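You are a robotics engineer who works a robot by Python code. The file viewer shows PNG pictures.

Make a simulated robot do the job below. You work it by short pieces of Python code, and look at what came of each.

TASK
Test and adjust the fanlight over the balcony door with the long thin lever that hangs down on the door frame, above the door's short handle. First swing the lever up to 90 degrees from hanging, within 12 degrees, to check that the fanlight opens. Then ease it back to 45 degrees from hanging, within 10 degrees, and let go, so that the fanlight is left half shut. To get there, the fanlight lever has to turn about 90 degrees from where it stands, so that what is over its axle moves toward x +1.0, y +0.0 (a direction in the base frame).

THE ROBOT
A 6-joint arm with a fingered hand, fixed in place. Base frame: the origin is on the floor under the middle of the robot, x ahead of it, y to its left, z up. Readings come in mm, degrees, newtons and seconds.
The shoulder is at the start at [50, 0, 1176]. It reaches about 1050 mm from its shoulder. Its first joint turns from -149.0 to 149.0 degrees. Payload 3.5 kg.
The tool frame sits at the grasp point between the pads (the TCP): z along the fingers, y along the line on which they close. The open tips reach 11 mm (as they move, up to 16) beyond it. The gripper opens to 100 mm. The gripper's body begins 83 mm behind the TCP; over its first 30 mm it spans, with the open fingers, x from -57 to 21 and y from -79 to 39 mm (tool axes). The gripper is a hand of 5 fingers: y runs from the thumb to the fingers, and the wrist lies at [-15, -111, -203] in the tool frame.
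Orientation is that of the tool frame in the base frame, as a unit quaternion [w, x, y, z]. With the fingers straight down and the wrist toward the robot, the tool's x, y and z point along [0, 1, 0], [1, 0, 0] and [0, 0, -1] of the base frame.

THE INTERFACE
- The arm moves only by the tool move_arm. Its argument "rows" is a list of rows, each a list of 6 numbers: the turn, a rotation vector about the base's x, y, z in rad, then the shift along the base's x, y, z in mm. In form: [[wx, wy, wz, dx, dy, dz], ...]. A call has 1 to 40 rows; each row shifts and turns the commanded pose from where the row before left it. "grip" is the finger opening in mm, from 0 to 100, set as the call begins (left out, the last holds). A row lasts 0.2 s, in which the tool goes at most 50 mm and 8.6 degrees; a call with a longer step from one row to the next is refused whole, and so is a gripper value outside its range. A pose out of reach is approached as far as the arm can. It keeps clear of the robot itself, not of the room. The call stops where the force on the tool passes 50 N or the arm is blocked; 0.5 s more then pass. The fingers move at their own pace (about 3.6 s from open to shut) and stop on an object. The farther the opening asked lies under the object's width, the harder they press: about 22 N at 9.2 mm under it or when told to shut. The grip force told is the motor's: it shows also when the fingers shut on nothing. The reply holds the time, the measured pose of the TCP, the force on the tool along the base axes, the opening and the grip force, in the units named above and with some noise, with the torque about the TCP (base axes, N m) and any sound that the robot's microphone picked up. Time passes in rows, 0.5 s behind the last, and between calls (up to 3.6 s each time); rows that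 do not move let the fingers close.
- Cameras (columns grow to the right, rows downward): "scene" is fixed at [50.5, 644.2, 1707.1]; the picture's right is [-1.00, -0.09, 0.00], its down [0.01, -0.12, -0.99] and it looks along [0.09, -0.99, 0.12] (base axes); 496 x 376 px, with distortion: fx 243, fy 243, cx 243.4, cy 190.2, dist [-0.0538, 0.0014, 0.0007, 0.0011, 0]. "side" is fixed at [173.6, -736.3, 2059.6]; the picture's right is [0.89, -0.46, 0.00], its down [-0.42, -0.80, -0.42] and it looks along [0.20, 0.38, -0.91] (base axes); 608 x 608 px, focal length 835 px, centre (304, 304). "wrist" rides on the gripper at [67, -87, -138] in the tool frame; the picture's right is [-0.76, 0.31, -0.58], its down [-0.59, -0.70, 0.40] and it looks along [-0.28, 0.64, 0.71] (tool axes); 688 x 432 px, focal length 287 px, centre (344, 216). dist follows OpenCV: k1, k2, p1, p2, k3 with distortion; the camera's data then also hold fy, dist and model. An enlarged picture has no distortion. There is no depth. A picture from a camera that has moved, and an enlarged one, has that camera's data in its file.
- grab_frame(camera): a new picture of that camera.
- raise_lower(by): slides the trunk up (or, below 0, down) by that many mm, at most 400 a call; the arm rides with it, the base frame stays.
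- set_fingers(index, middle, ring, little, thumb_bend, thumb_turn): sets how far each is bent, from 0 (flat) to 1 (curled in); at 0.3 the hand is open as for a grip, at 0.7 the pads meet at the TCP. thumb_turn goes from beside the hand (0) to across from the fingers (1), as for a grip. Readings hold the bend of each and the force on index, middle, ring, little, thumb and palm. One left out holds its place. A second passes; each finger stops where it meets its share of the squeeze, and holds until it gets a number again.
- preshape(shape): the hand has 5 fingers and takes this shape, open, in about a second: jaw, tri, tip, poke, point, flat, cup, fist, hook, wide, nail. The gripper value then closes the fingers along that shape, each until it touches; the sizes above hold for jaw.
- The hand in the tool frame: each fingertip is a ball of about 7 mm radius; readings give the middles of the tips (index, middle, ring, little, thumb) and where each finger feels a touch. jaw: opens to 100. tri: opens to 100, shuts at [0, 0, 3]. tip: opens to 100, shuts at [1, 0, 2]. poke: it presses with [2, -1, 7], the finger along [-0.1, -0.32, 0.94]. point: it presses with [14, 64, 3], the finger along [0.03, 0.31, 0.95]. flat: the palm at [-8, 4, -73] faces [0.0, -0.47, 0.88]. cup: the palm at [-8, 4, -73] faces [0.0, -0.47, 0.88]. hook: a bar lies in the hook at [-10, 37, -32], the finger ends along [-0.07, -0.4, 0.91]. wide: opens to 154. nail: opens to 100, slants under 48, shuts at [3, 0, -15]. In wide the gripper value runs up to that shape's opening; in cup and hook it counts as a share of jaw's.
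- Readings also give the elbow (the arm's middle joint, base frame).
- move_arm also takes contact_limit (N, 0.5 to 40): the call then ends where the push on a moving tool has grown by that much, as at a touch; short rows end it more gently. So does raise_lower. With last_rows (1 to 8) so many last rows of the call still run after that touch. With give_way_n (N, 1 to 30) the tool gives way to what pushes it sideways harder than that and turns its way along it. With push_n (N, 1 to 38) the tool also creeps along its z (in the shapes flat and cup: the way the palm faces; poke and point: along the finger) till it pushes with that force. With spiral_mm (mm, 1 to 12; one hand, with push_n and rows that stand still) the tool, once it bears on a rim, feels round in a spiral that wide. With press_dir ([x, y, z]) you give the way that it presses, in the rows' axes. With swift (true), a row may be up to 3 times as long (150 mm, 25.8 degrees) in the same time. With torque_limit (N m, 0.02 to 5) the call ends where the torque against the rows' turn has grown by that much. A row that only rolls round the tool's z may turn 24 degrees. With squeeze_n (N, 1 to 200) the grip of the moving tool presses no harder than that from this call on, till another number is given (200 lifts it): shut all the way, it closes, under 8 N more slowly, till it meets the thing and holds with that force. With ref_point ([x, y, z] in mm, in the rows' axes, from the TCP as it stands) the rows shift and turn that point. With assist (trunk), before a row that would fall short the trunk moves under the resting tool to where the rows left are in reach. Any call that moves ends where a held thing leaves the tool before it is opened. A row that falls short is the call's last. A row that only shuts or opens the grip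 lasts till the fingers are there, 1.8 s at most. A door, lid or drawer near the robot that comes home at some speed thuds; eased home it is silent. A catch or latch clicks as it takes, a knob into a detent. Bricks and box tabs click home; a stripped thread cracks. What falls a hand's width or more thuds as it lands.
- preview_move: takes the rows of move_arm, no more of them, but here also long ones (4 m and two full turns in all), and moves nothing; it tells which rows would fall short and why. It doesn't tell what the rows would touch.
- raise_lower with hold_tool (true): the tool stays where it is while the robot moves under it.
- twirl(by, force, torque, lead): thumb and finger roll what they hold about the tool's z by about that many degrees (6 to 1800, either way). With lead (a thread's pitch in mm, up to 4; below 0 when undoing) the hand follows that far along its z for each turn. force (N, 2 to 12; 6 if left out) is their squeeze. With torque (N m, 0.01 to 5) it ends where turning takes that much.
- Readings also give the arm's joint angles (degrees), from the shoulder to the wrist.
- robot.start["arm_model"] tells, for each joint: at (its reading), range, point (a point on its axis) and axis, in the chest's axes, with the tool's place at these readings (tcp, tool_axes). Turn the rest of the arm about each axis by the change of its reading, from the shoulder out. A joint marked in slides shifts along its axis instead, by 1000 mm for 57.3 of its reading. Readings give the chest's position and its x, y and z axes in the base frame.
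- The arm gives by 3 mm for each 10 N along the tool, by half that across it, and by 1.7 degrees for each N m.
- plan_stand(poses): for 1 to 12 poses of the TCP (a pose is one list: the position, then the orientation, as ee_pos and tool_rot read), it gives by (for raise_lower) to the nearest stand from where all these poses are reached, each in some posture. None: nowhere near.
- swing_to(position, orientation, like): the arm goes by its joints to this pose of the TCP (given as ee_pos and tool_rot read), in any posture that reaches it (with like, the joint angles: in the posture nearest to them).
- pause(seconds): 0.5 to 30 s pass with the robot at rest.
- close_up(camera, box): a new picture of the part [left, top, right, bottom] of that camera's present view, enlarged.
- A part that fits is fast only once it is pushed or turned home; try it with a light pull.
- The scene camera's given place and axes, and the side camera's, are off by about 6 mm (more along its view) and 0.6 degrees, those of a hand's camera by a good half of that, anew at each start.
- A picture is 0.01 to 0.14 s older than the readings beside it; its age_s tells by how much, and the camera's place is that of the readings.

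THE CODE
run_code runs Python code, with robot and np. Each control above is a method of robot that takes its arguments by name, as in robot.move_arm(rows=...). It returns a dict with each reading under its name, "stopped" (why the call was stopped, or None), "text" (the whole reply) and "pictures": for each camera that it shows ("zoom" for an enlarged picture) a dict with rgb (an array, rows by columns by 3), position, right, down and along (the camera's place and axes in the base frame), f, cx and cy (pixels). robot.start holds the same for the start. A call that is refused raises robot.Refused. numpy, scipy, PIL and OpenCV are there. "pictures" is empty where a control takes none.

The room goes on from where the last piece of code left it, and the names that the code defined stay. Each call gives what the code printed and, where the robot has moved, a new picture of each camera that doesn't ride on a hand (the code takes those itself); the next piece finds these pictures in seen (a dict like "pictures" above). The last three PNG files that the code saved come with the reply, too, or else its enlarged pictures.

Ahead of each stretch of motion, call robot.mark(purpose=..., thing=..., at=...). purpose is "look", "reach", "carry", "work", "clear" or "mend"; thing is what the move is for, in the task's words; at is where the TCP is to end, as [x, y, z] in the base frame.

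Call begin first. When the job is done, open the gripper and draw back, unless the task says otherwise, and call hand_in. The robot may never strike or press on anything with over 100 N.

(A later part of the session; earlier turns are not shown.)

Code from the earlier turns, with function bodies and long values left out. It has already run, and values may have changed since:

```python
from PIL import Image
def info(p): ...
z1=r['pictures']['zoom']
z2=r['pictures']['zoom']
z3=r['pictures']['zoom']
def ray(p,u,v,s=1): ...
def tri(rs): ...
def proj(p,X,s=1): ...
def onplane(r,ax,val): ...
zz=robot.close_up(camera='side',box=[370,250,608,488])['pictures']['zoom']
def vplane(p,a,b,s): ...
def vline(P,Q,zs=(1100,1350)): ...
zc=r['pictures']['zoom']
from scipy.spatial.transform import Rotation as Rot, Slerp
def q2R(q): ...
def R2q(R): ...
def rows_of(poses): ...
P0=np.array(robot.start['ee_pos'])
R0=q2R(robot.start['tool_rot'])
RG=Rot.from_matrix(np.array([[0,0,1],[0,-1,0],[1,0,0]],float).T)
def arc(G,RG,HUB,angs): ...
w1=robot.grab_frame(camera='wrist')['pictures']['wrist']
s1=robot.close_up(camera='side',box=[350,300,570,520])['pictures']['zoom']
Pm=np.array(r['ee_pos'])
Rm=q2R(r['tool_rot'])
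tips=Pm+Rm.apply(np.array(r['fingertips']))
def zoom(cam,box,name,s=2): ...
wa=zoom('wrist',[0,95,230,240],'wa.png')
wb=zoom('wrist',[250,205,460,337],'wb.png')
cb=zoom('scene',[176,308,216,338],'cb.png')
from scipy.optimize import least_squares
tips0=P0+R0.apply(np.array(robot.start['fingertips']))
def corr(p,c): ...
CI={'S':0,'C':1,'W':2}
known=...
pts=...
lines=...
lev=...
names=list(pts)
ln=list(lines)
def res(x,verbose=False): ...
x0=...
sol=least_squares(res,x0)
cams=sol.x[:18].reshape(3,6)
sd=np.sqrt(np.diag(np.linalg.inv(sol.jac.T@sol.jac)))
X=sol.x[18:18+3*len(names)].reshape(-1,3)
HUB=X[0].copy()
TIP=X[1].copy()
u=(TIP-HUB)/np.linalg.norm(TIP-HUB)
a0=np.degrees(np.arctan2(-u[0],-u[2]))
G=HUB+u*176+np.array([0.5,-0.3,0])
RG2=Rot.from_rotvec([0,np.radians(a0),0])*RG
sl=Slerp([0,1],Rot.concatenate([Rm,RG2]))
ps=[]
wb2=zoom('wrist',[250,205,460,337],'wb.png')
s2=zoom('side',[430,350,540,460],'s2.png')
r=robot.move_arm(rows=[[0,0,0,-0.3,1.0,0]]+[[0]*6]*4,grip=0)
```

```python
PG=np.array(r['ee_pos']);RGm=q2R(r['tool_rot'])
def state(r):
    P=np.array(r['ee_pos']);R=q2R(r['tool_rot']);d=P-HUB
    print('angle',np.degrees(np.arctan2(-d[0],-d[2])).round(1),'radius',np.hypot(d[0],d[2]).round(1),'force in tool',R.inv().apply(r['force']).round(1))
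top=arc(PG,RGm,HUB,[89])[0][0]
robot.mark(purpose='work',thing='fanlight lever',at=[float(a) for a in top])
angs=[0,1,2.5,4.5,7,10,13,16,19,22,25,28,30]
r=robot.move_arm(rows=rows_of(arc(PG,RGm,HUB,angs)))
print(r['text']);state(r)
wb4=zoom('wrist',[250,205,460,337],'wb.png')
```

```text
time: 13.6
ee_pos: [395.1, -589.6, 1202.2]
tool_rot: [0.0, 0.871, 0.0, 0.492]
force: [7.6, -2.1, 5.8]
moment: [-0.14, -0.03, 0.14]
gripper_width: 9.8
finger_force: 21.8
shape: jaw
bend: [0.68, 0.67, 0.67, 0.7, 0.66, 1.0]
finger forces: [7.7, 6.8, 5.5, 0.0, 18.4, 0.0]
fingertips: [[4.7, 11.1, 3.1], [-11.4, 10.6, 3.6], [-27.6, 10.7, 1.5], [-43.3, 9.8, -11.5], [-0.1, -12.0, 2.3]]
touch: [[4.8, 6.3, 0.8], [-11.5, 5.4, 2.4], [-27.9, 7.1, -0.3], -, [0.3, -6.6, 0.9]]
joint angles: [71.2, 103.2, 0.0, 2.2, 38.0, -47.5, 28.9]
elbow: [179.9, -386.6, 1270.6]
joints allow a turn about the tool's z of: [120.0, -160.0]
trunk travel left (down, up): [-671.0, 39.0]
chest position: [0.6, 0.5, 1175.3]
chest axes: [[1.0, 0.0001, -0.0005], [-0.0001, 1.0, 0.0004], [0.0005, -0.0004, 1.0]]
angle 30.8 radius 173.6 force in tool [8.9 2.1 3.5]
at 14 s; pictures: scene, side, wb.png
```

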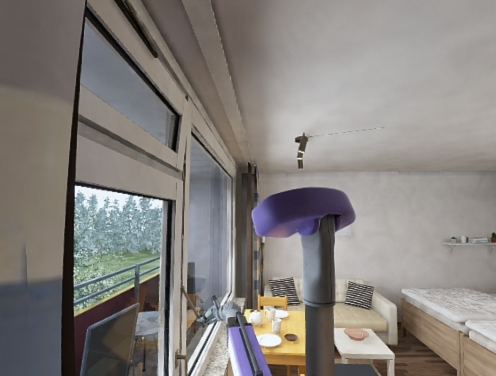

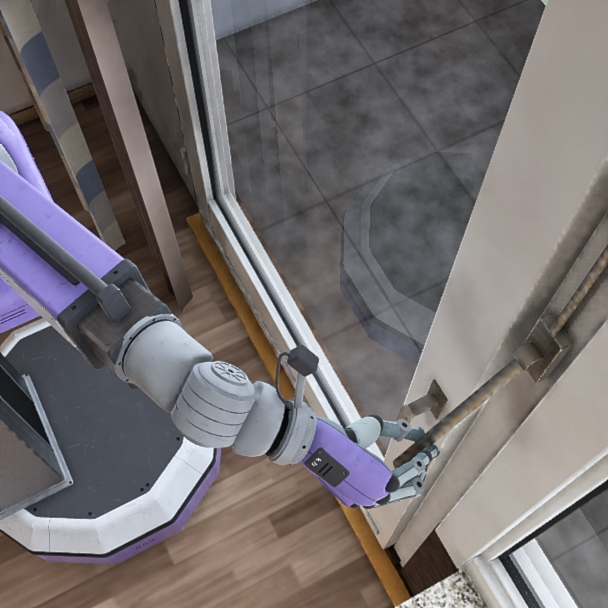

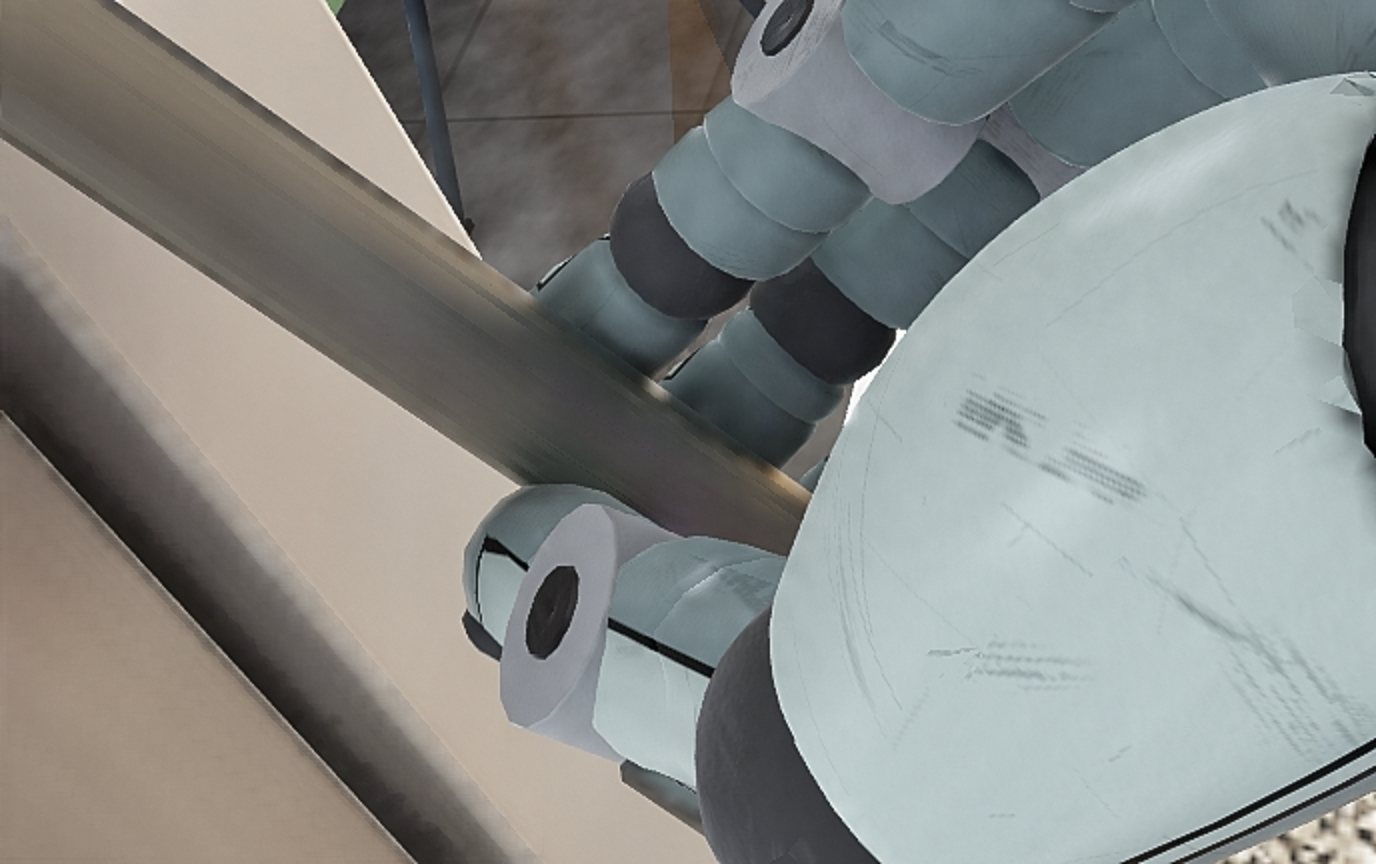

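```python
def pose_at(a,dx):
    p,R=arc(PG,RGm,HUB,[a])[0]; return p+np.array([dx,0,0]),R
angs=[30,32,35]+list(np.arange(38.5,84,3.5))+[83.5,86,87.7,88.7]
ps=[pose_at(a,2.8*min(1,(a-30)/12)) for a in angs]
r=robot.move_arm(rows=rows_of(ps)+[[0]*6]*3)
print(r['text']);state(r)
wb5=zoom('wrist',[250,205,460,337],'wb.png')
c90=zoom('scene',[160,250,260,325],'c90.png')
f90=zoom('scene',[60,0,260,200],'f90.png')
```

```text
time: 18.2
ee_pos: [312.7, -590.4, 1347.7]
tool_rot: [-0.001, 1.0, 0.0, 0.0]
force: [1.8, 0.9, -1.9]
mean force: [2.38, 0.11, -2.61]
moment: [-0.01, 0.01, 0.2]
gripper_width: 10.4
finger_force: 22.4
shape: jaw
bend: [0.69, 0.67, 0.67, 0.7, 0.65, 1.0]
finger forces: [6.2, 6.4, 6.3, 0.0, 18.5, 0.1]
fingertips: [[6.3, 10.9, 3.0], [-10.7, 10.6, 3.4], [-27.1, 10.2, 0.7], [-43.3, 9.8, -11.5], [-1.1, -12.1, 1.8]]
touch: [[6.0, 6.1, 1.3], [-11.1, 5.3, 2.2], [-26.7, 6.8, -0.2], -, [-1.0, -6.5, 0.3]]
joint angles: [62.6, 125.0, 0.0, 10.1, -16.1, -91.1, 22.2]
elbow: [257.8, -403.2, 1490.8]
joints allow a turn about the tool's z of: [50.0, -80.0]
trunk travel left (down, up): [-671.0, 39.0]
chest position: [0.4, 0.2, 1175.3]
chest axes: [[1.0, 0.0, -0.0004], [0.0, 1.0, 0.0007], [0.0004, -0.0007, 1.0]]
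angle 88.8 radius 171.4 force in tool [ 1.8 -0.9  1.9]
at 18 s; pictures: scene, side, wb.png, c90.png, f90.png
```

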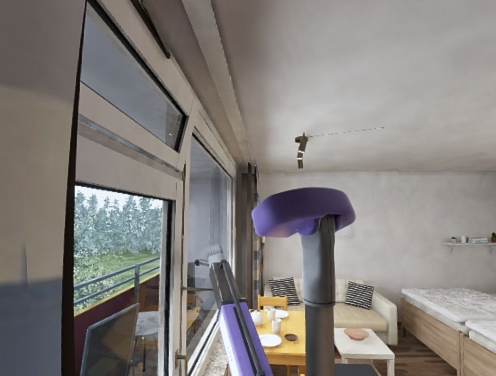

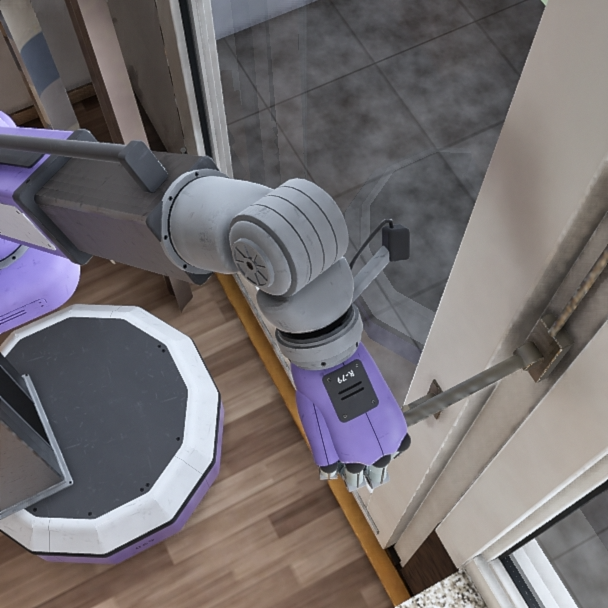

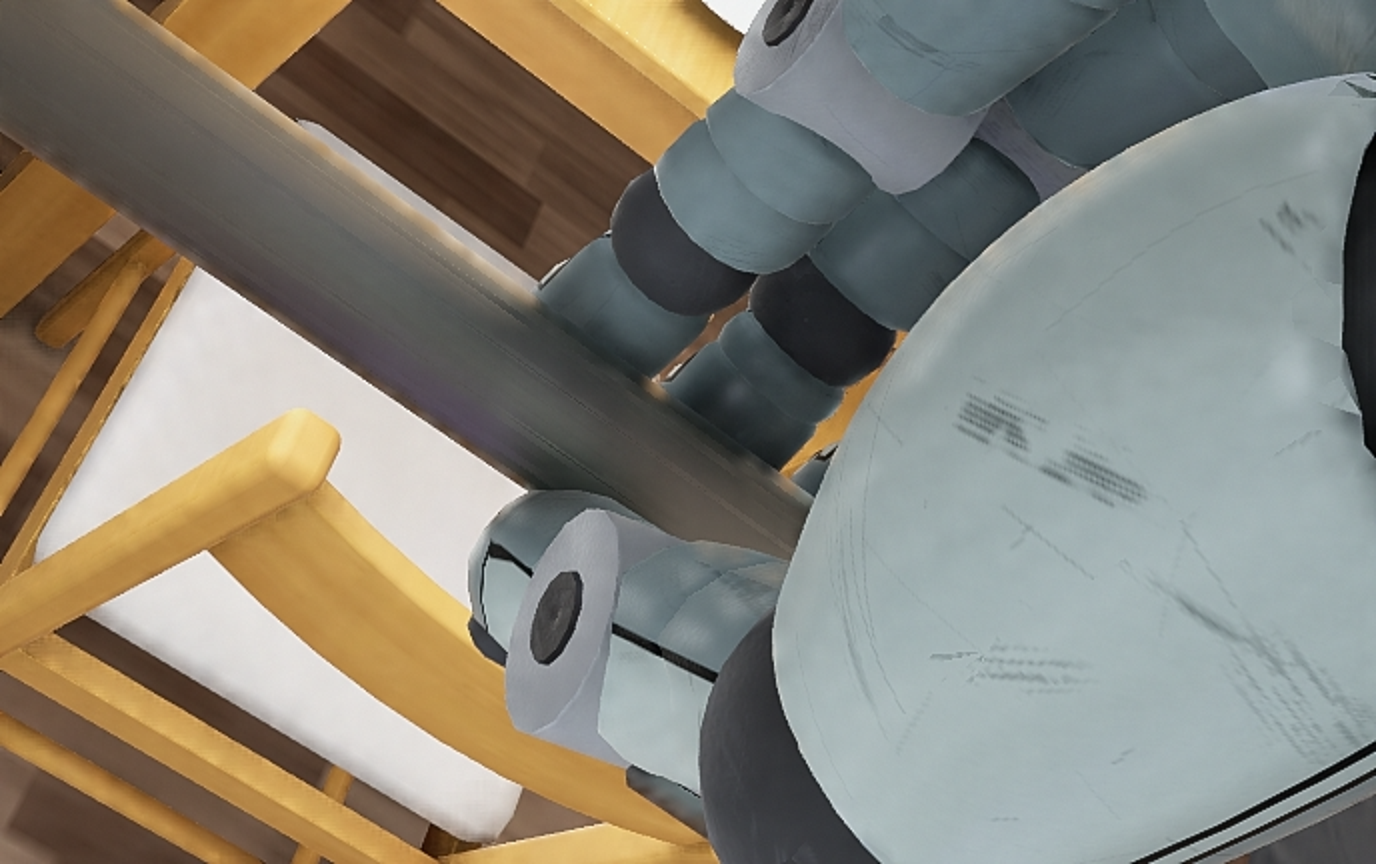

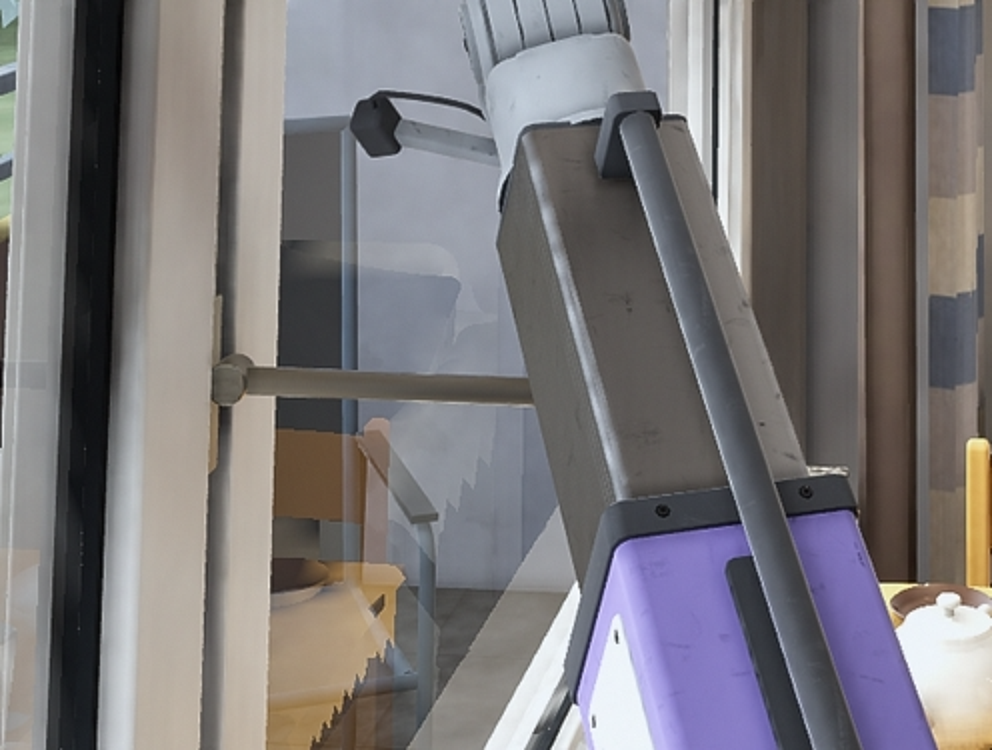

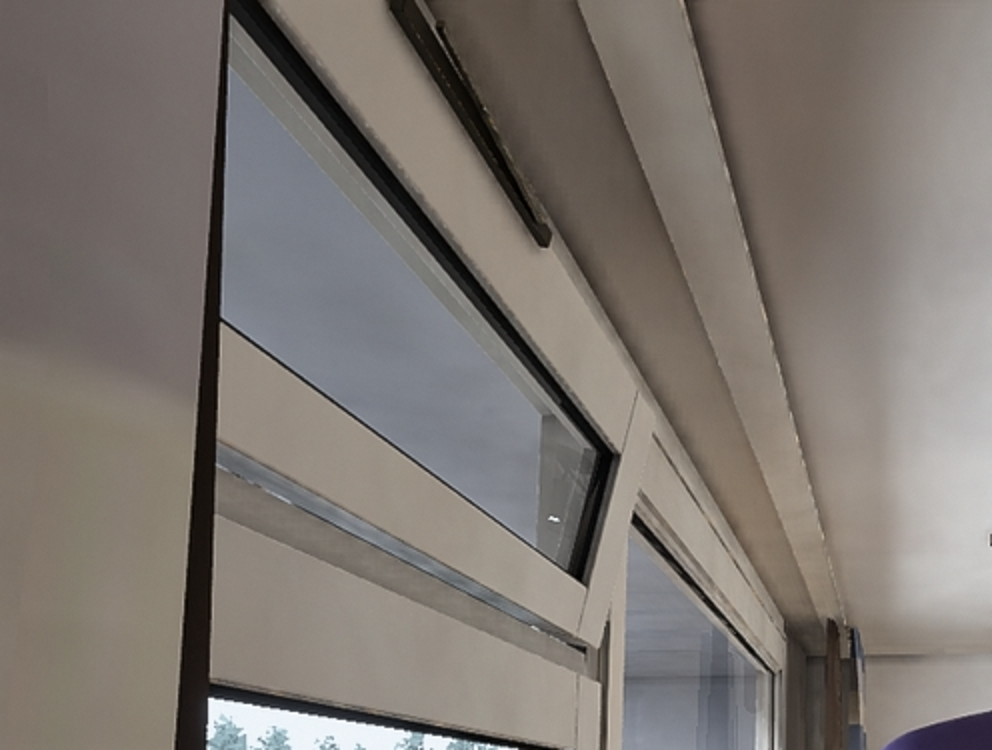

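```python
def ang_from(p,c,a,b):
    A=onplane(ray(corr(p,cams[c]),*a,2),1,-589);B=onplane(ray(corr(p,cams[c]),*b,2),1,-589);d=B-A
    return A,B,np.degrees(np.arctan2(-d[0],-d[2])).round(1)
print('lever at top',ang_from(c90,1,(250,381),(530,391)))
angs=[88.7,87.7,86,83.5,80.5,77.5,74.5,71.5,68.5,65.5,62.5,59.5,56.5,53.5,50.5,48,46,45,44.5]
ps=[pose_at(a,2.8) for a in angs]
robot.mark(purpose='work',thing='fanlight lever',at=[float(a) for a in ps[-1][0]])
r=robot.move_arm(rows=rows_of(ps))
print(r['text']);state(r)
wb6=zoom('wrist',[250,205,460,337],'wb.png')
c45=zoom('scene',[160,265,260,340],'c45.png')
```

```text
lever at top (array([ 474.8, -589. , 1350. ]), array([ 325.2, -589. , 1349.3]), np.float64(89.7))
time: 19.8
ee_pos: [317.8, -590.0, 1304.3]
tool_rot: [-0.004, 0.991, -0.002, 0.132]
force: [0.2, 0.0, 0.4]
moment: [-0.04, 0.02, 0.01]
gripper_width: 0.3
finger_force: 21.7
shape: jaw
bend: [0.7, 0.72, 0.72, 0.69, 0.75, 1.0]
finger forces: [0.0, 0.0, 0.1, 0.0, 0.0, 0.1]
fingertips: [[6.8, 7.2, 1.3], [-11.7, 2.1, 2.7], [-26.9, 3.0, -1.7], [-43.3, 9.6, -11.0], [-1.0, 2.1, -2.2]]
joint angles: [67.3, 121.9, 0.0, 7.5, -2.3, -82.8, 27.5]
elbow: [217.1, -399.9, 1443.8]
joints allow a turn about the tool's z of: [60.0, -80.0]
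trunk travel left (down, up): [-671.0, 39.0]
chest position: [0.7, -0.6, 1174.9]
chest axes: [[1.0, 0.0, 0.0002], [0.0, 1.0, 0.0006], [-0.0002, -0.0006, 1.0]]
stopped in row 7: the held thing left the tool; the commanded pose is now the measured one
angle 74.2 radius 172.8 force in tool [ 0.3 -0.  -0.3]
at 20 s; pictures: scene, side, wb.png, c45.png
```

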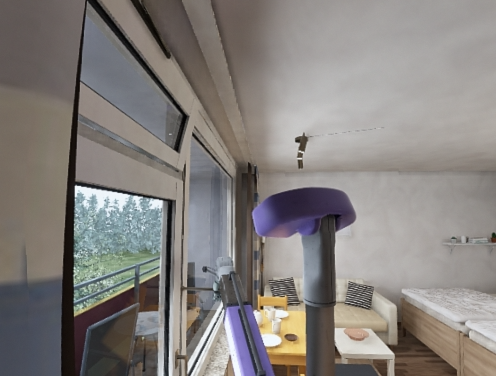

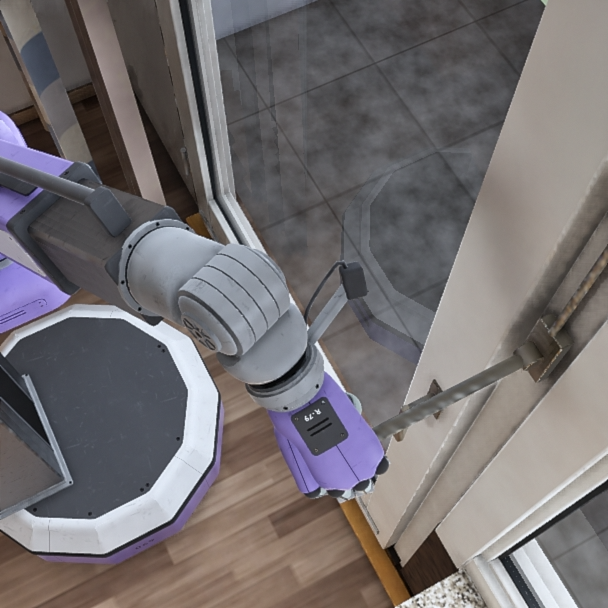

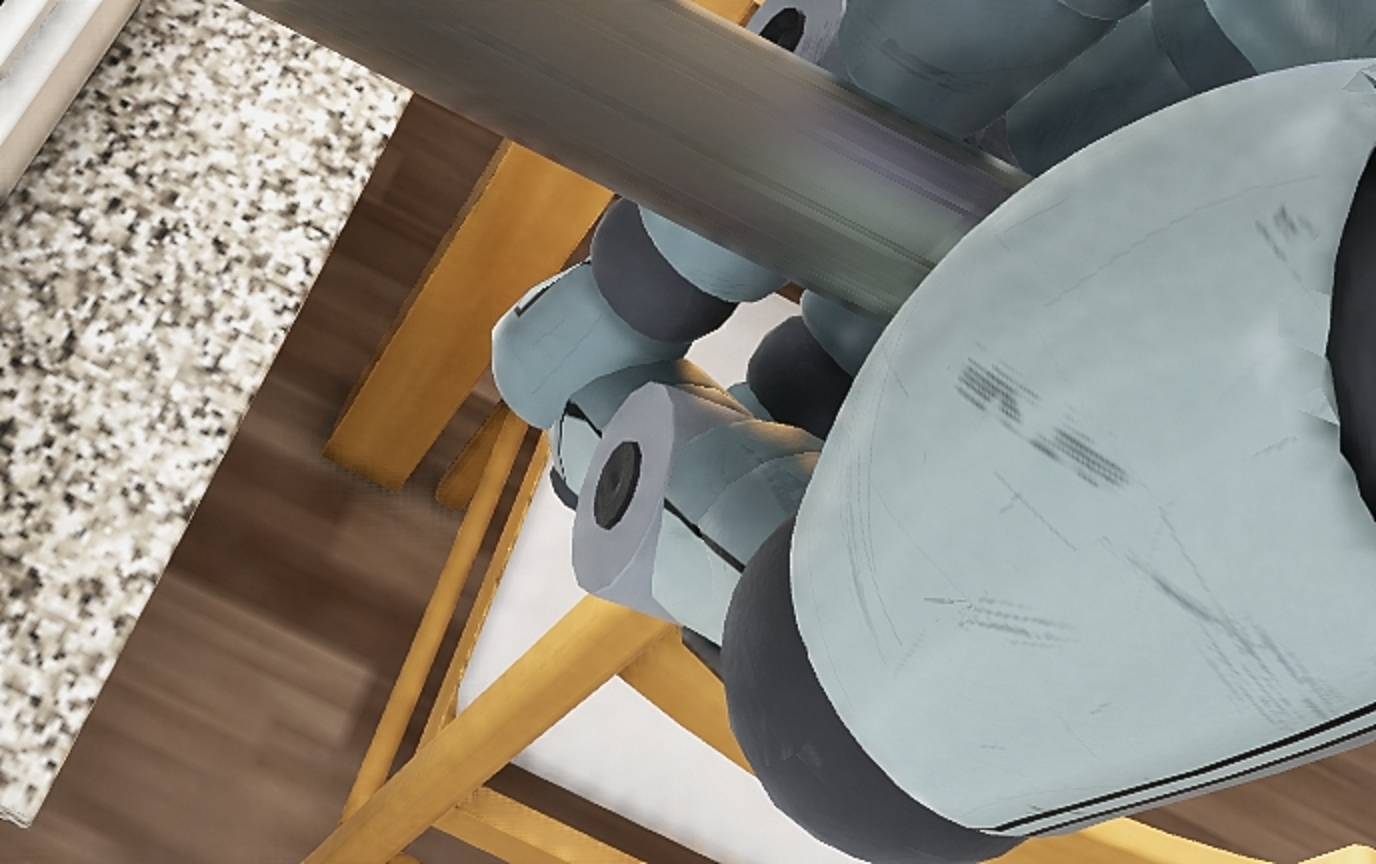

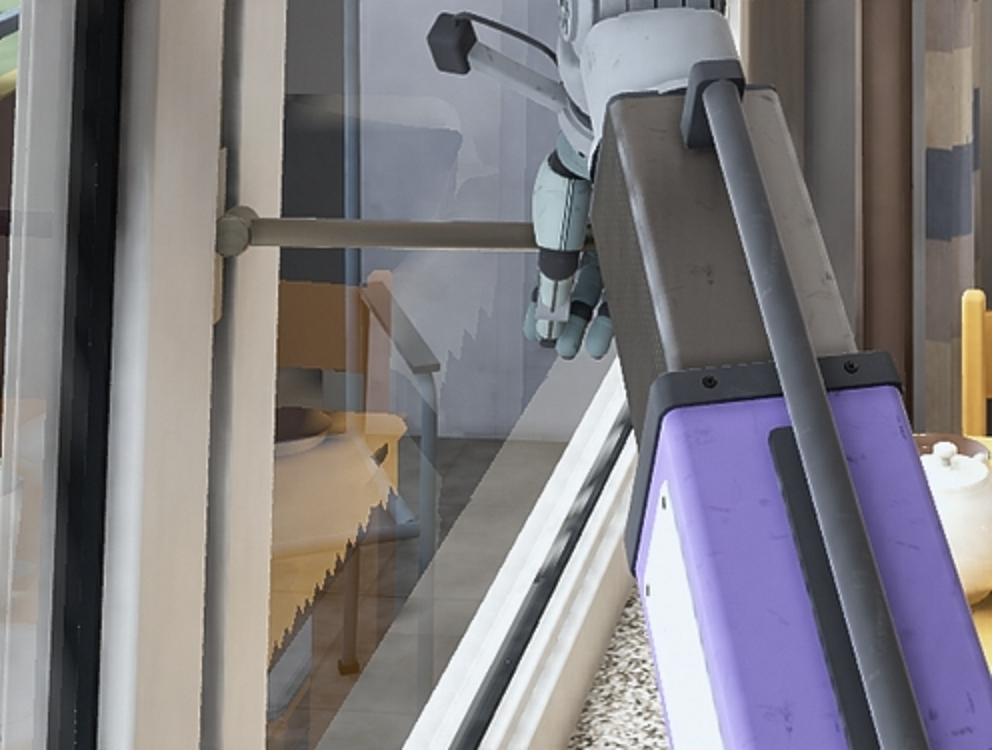

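```python
print('lever now',ang_from(c45,1,(255,231),(530,237)))
HUB2=np.array([486,-589,1350.6])
P1=np.array(r['ee_pos']);R1=q2R(r['tool_rot'])
ps=arc(P1,R1,HUB2,list(-np.arange(0,12.1,1.5)))
print(robot.preview_move(rows=rows_of(arc(P1,R1,HUB2,list(-np.arange(0,56,5)))))['text'])
robot.mark(purpose='mend',thing='fanlight lever',at=[float(a) for a in ps[-1][0]])
r=robot.move_arm(rows=rows_of(ps),grip=12,contact_limit=22)
print(r['text']);state(r)
w7=robot.grab_frame(camera='wrist')['pictures']['wrist']
Image.fromarray(w7['rgb']).resize((1376,864),Image.BICUBIC).save('w7.png')
c7=zoom('scene',[160,265,260,340],'c7.png')
```

```text
lever now (array([ 474.4, -589. , 1350.9]), array([ 325.8, -589. , 1352.2]), np.float64(90.5))
every row is in reach
fingertips at the last pose, as now bent (base frame): [[431.0, -596.0, 1193.0], [426.0, -591.0, 1174.0], [417.0, -592.0, 1162.0], [402.0, -599.0, 1150.0], [425.0, -591.0, 1186.0]]
time: 22.1
ee_pos: [331.3, -590.6, 1268.9]
tool_rot: [-0.005, 0.972, -0.003, 0.235]
force: [-2.3, -1.9, 1.8]
moment: [0.12, 0.03, 0.08]
gripper_width: 12.8
finger_force: 0.1
shape: jaw
bend: [0.66, 0.65, 0.65, 0.65, 0.66, 1.0]
finger forces: [0.0, 0.0, 0.1, 0.0, 0.1, 2.4]
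fingertips: [[6.0, 12.7, 3.4], [-10.8, 13.7, 4.1], [-28.5, 13.3, 0.3], [-41.9, 14.9, -10.4], [-0.3, -13.4, 3.3]]
joint angles: [70.0, 117.9, 0.0, 5.6, 8.3, -74.5, 30.5]
elbow: [194.3, -395.7, 1401.2]
joints allow a turn about the tool's z of: [70.0, -80.0]
trunk travel left (down, up): [-671.0, 39.0]
chest position: [0.4, -0.7, 1174.9]
chest axes: [[1.0, 0.0, 0.0004], [0.0, 1.0, 0.0007], [-0.0004, -0.0007, 1.0]]
angle 61.6 radius 173.6 force in tool [-1.2  1.9 -2.7]
at 22 s; pictures: scene, side, w7.png, c7.png
```

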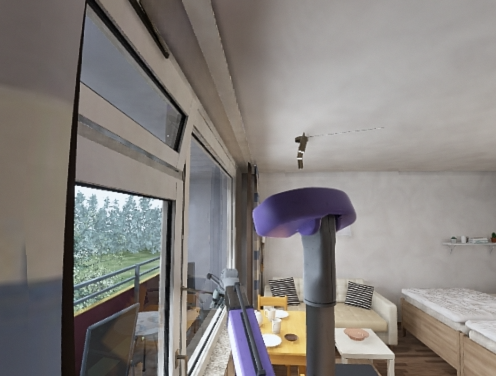

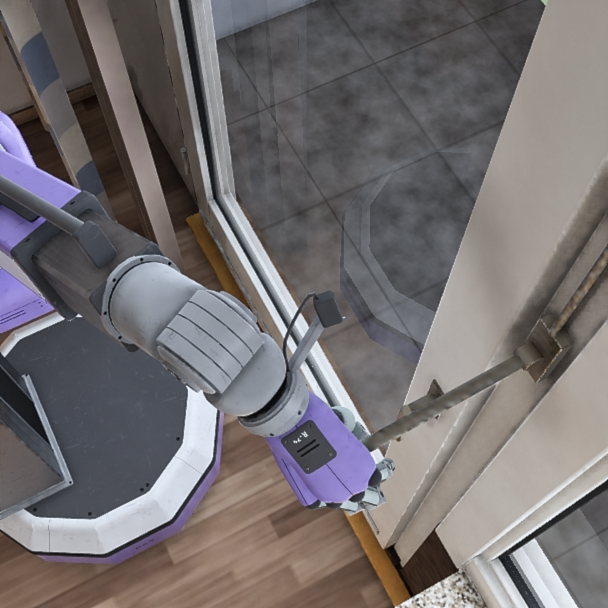

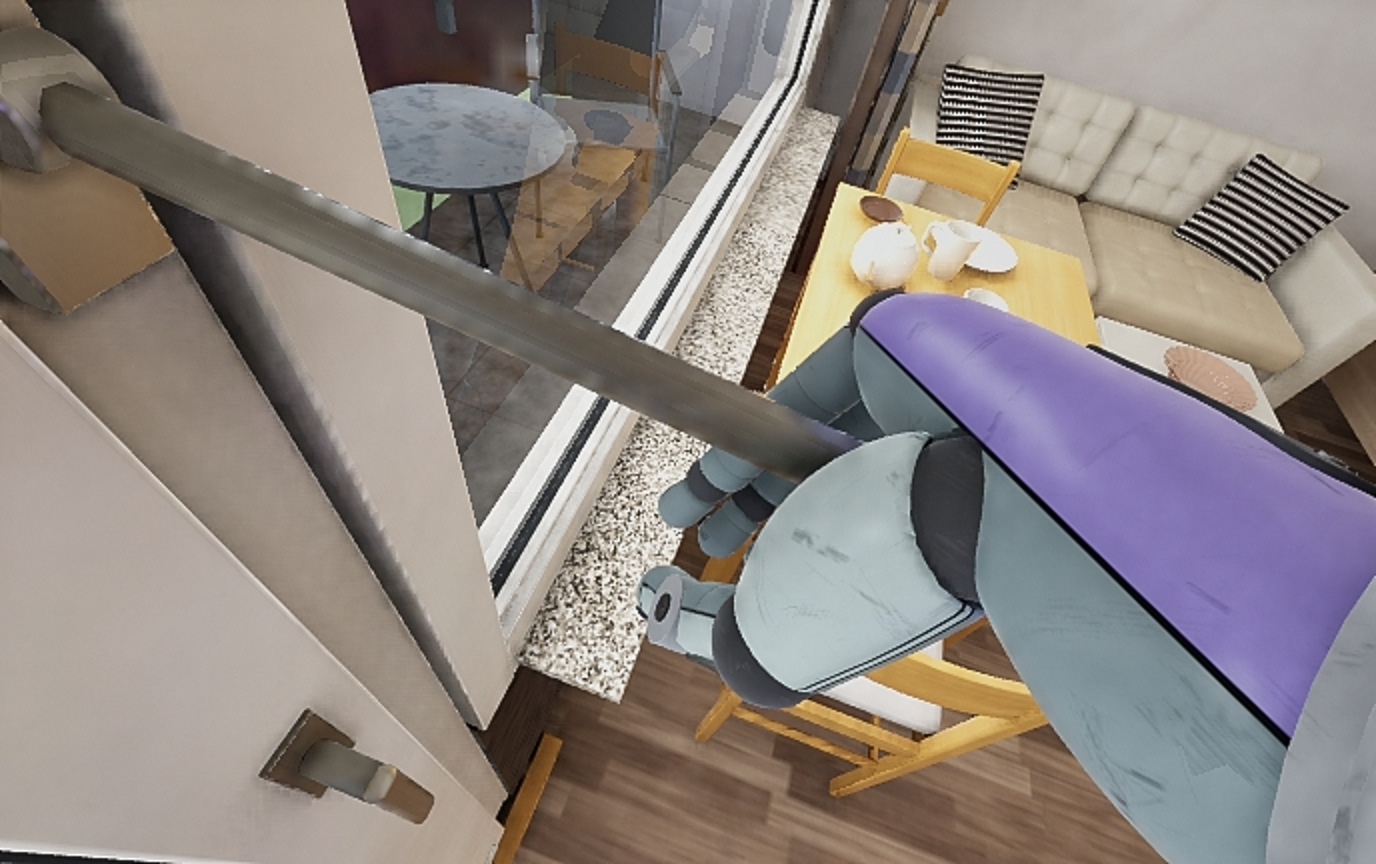

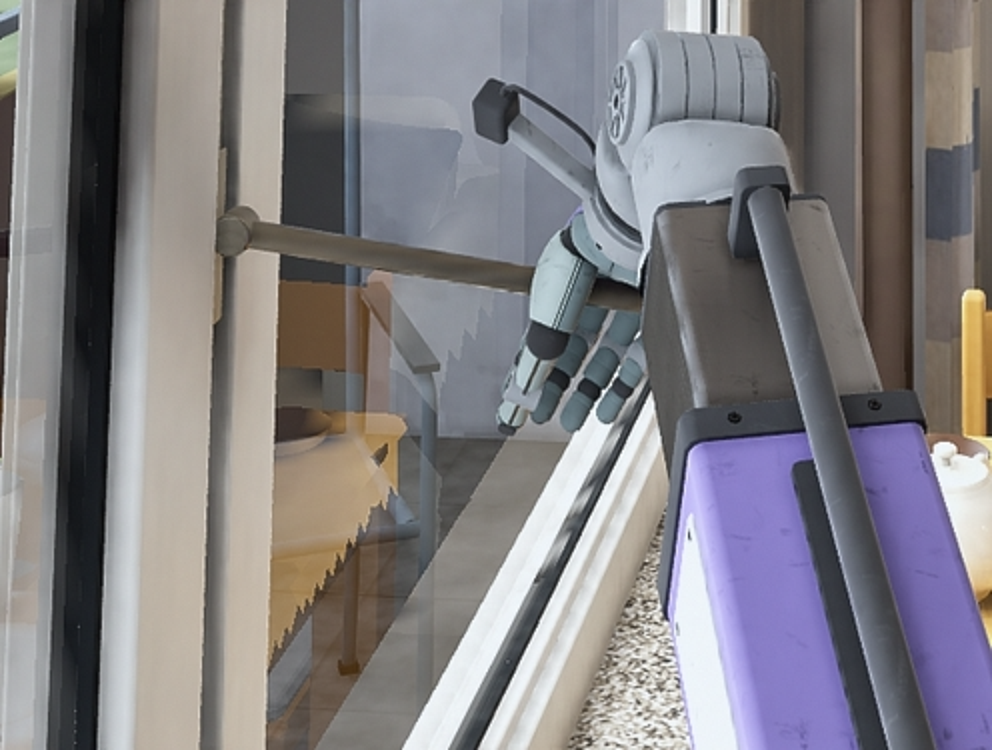

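```python
la=ang_from(c7,1,(256,235),(530,279));print(la)
d=float(la[2])-45
P2=np.array(r['ee_pos']);R2=q2R(r['tool_rot'])
ps=arc(P2,R2,HUB2,list(-np.linspace(0,d,24)))
robot.mark(purpose='work',thing='fanlight lever',at=[float(a) for a in ps[-1][0]])
r=robot.move_arm(rows=rows_of(ps),contact_limit=20)
print(r['text']);state(r)
w8=robot.grab_frame(camera='wrist')['pictures']['wrist']
Image.fromarray(w8['rgb']).resize((1376,864),Image.BICUBIC).save('w7.png')
c8=zoom('scene',[160,265,260,340],'c7.png')
```

```text
(array([ 473.8, -589. , 1348.9]), array([ 325.4, -589. , 1331.1]), np.float64(83.2))
time: 27.2
ee_pos: [414.0, -589.6, 1190.0]
tool_rot: [-0.003, 0.842, 0.001, 0.539]
force: [-1.6, -0.3, -0.3]
moment: [0.0, -0.01, 0.08]
gripper_width: 12.8
finger_force: 0.1
shape: jaw
bend: [0.66, 0.65, 0.65, 0.65, 0.66, 1.0]
finger forces: [0.1, 0.0, 0.1, 0.0, 0.1, 2.6]
fingertips: [[6.0, 12.7, 3.4], [-10.8, 13.7, 4.1], [-28.5, 13.3, 0.3], [-41.9, 14.9, -10.4], [-0.3, -13.4, 3.3]]
joint angles: [70.1, 99.8, 0.0, 2.1, 45.6, -42.3, 26.3]
elbow: [191.3, -387.1, 1246.0]
joints allow a turn about the tool's z of: [140.0, -170.0]
trunk travel left (down, up): [-671.0, 39.0]
chest position: [0.4, -0.6, 1174.9]
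chest axes: [[1.0, 0.0, 0.0005], [0.0, 1.0, 0.0006], [-0.0005, -0.0006, 1.0]]
angle 23.5 radius 175.9 force in tool [-0.9  0.3 -1.3]
at 27 s; pictures: scene, side, w7.png, c7.png
```

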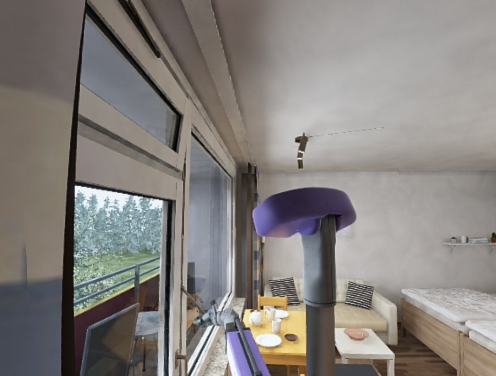

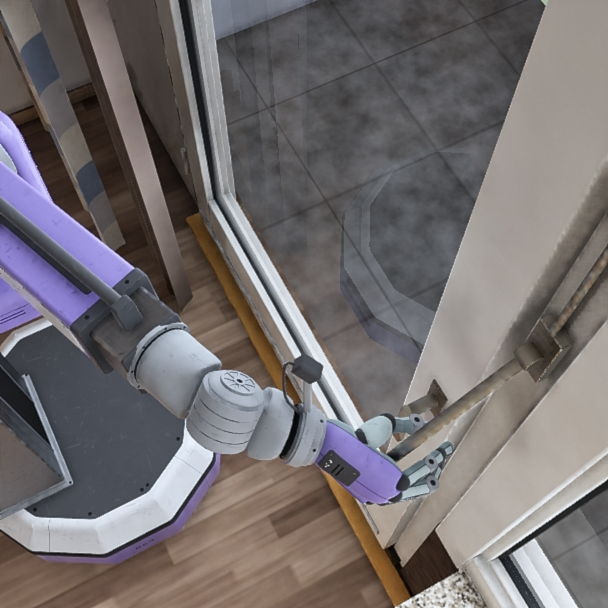

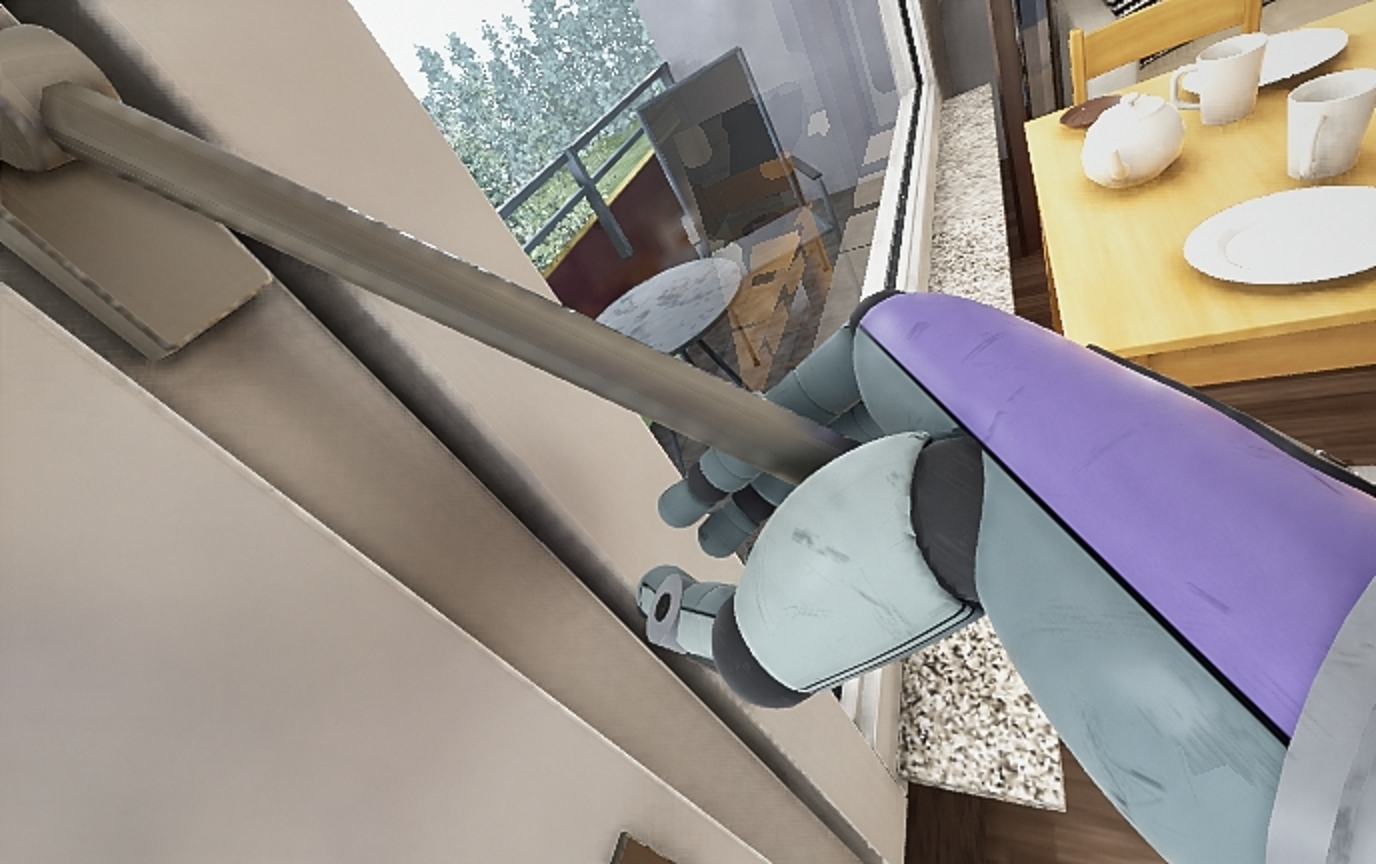

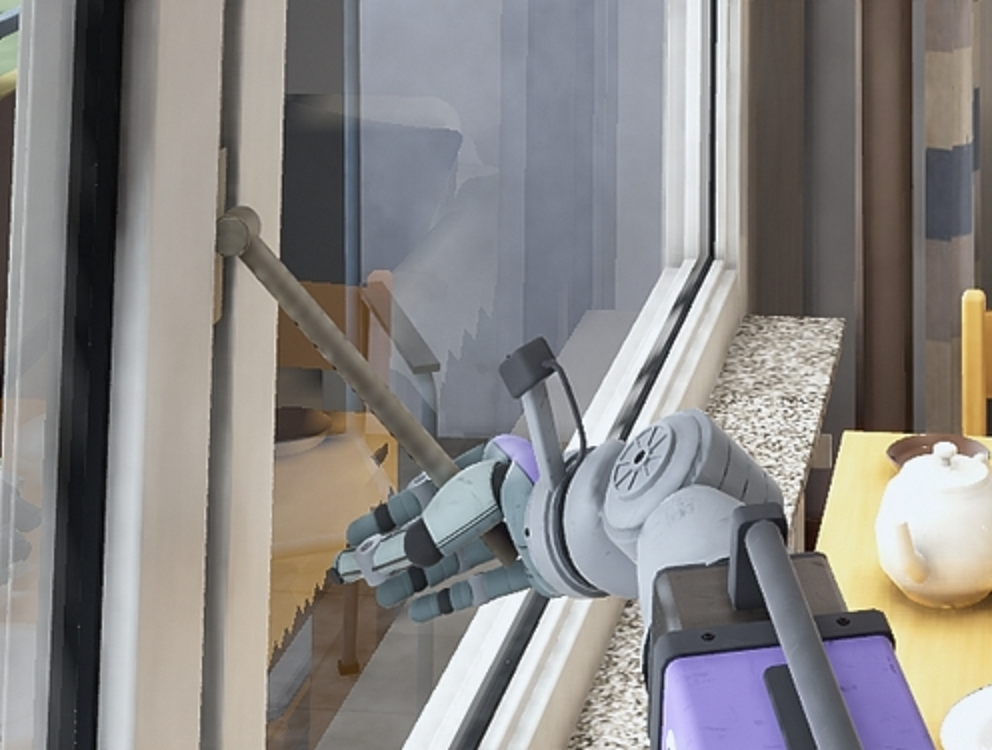

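```python
la=ang_from(c8,1,(253,251),(445,470));print(la)
assert abs(la[2]-45)<4
P3=np.array(r['ee_pos']);R3=q2R(r['tool_rot'])
D=np.array([-0.8,0,0.6])*170
ps=[(P3+D*(t*t*(3-2*t)),R3) for t in np.linspace(0,1,16)]
pv=robot.preview_move(rows=rows_of(ps))['text'];print(pv)
assert 'every row is in reach' in pv
robot.mark(purpose='clear',thing='fanlight lever',at=[float(a) for a in ps[-1][0]])
r=robot.move_arm(rows=rows_of(ps),grip=100)
print(r['text'])
c9=zoom('scene',[160,265,260,340],'c9.png')
f9=zoom('scene',[60,0,260,200],'f9.png')
s9=zoom('side',[360,280,590,510],'s9.png')
```

```text
(array([ 475.2, -589. , 1340.7]), array([ 368.8, -589. , 1234.3]), np.float64(45.0))
every row is in reach
fingertips at the last pose, as now bent (base frame): [[284.0, -602.0, 1299.0], [278.0, -602.0, 1283.0], [267.0, -603.0, 1269.0], [251.0, -604.0, 1261.0], [281.0, -575.0, 1294.0]]
time: 30.6
ee_pos: [277.8, -590.3, 1294.7]
tool_rot: [-0.004, 0.843, 0.0, 0.538]
force: [-0.3, -0.3, 0.4]
moment: [-0.05, 0.01, 0.01]
gripper_width: 98.8
finger_force: 0.0
shape: jaw
bend: [0.3, 0.3, 0.29, 0.3, 0.31, 0.98]
finger forces: [0.1, 0.0, 0.0, 0.1, 0.0, 0.0]
fingertips: [[6.0, 55.4, 0.0], [-10.5, 57.5, 3.6], [-27.8, 59.2, 0.3], [-43.5, 54.3, -21.0], [-0.5, -57.6, 2.6]]
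joint angles: [85.7, 111.9, 0.0, 2.2, 50.6, -61.5, 24.9]
elbow: [81.0, -387.8, 1332.5]
joints allow a turn about the tool's z of: [100.0, -90.0]
trunk travel left (down, up): [-671.0, 39.0]
chest position: [0.4, -0.6, 1174.9]
chest axes: [[1.0, 0.0, 0.0005], [0.0, 1.0, 0.0006], [-0.0005, -0.0006, 1.0]]
at 31 s; pictures: scene, side, c9.png, f9.png, s9.png
```

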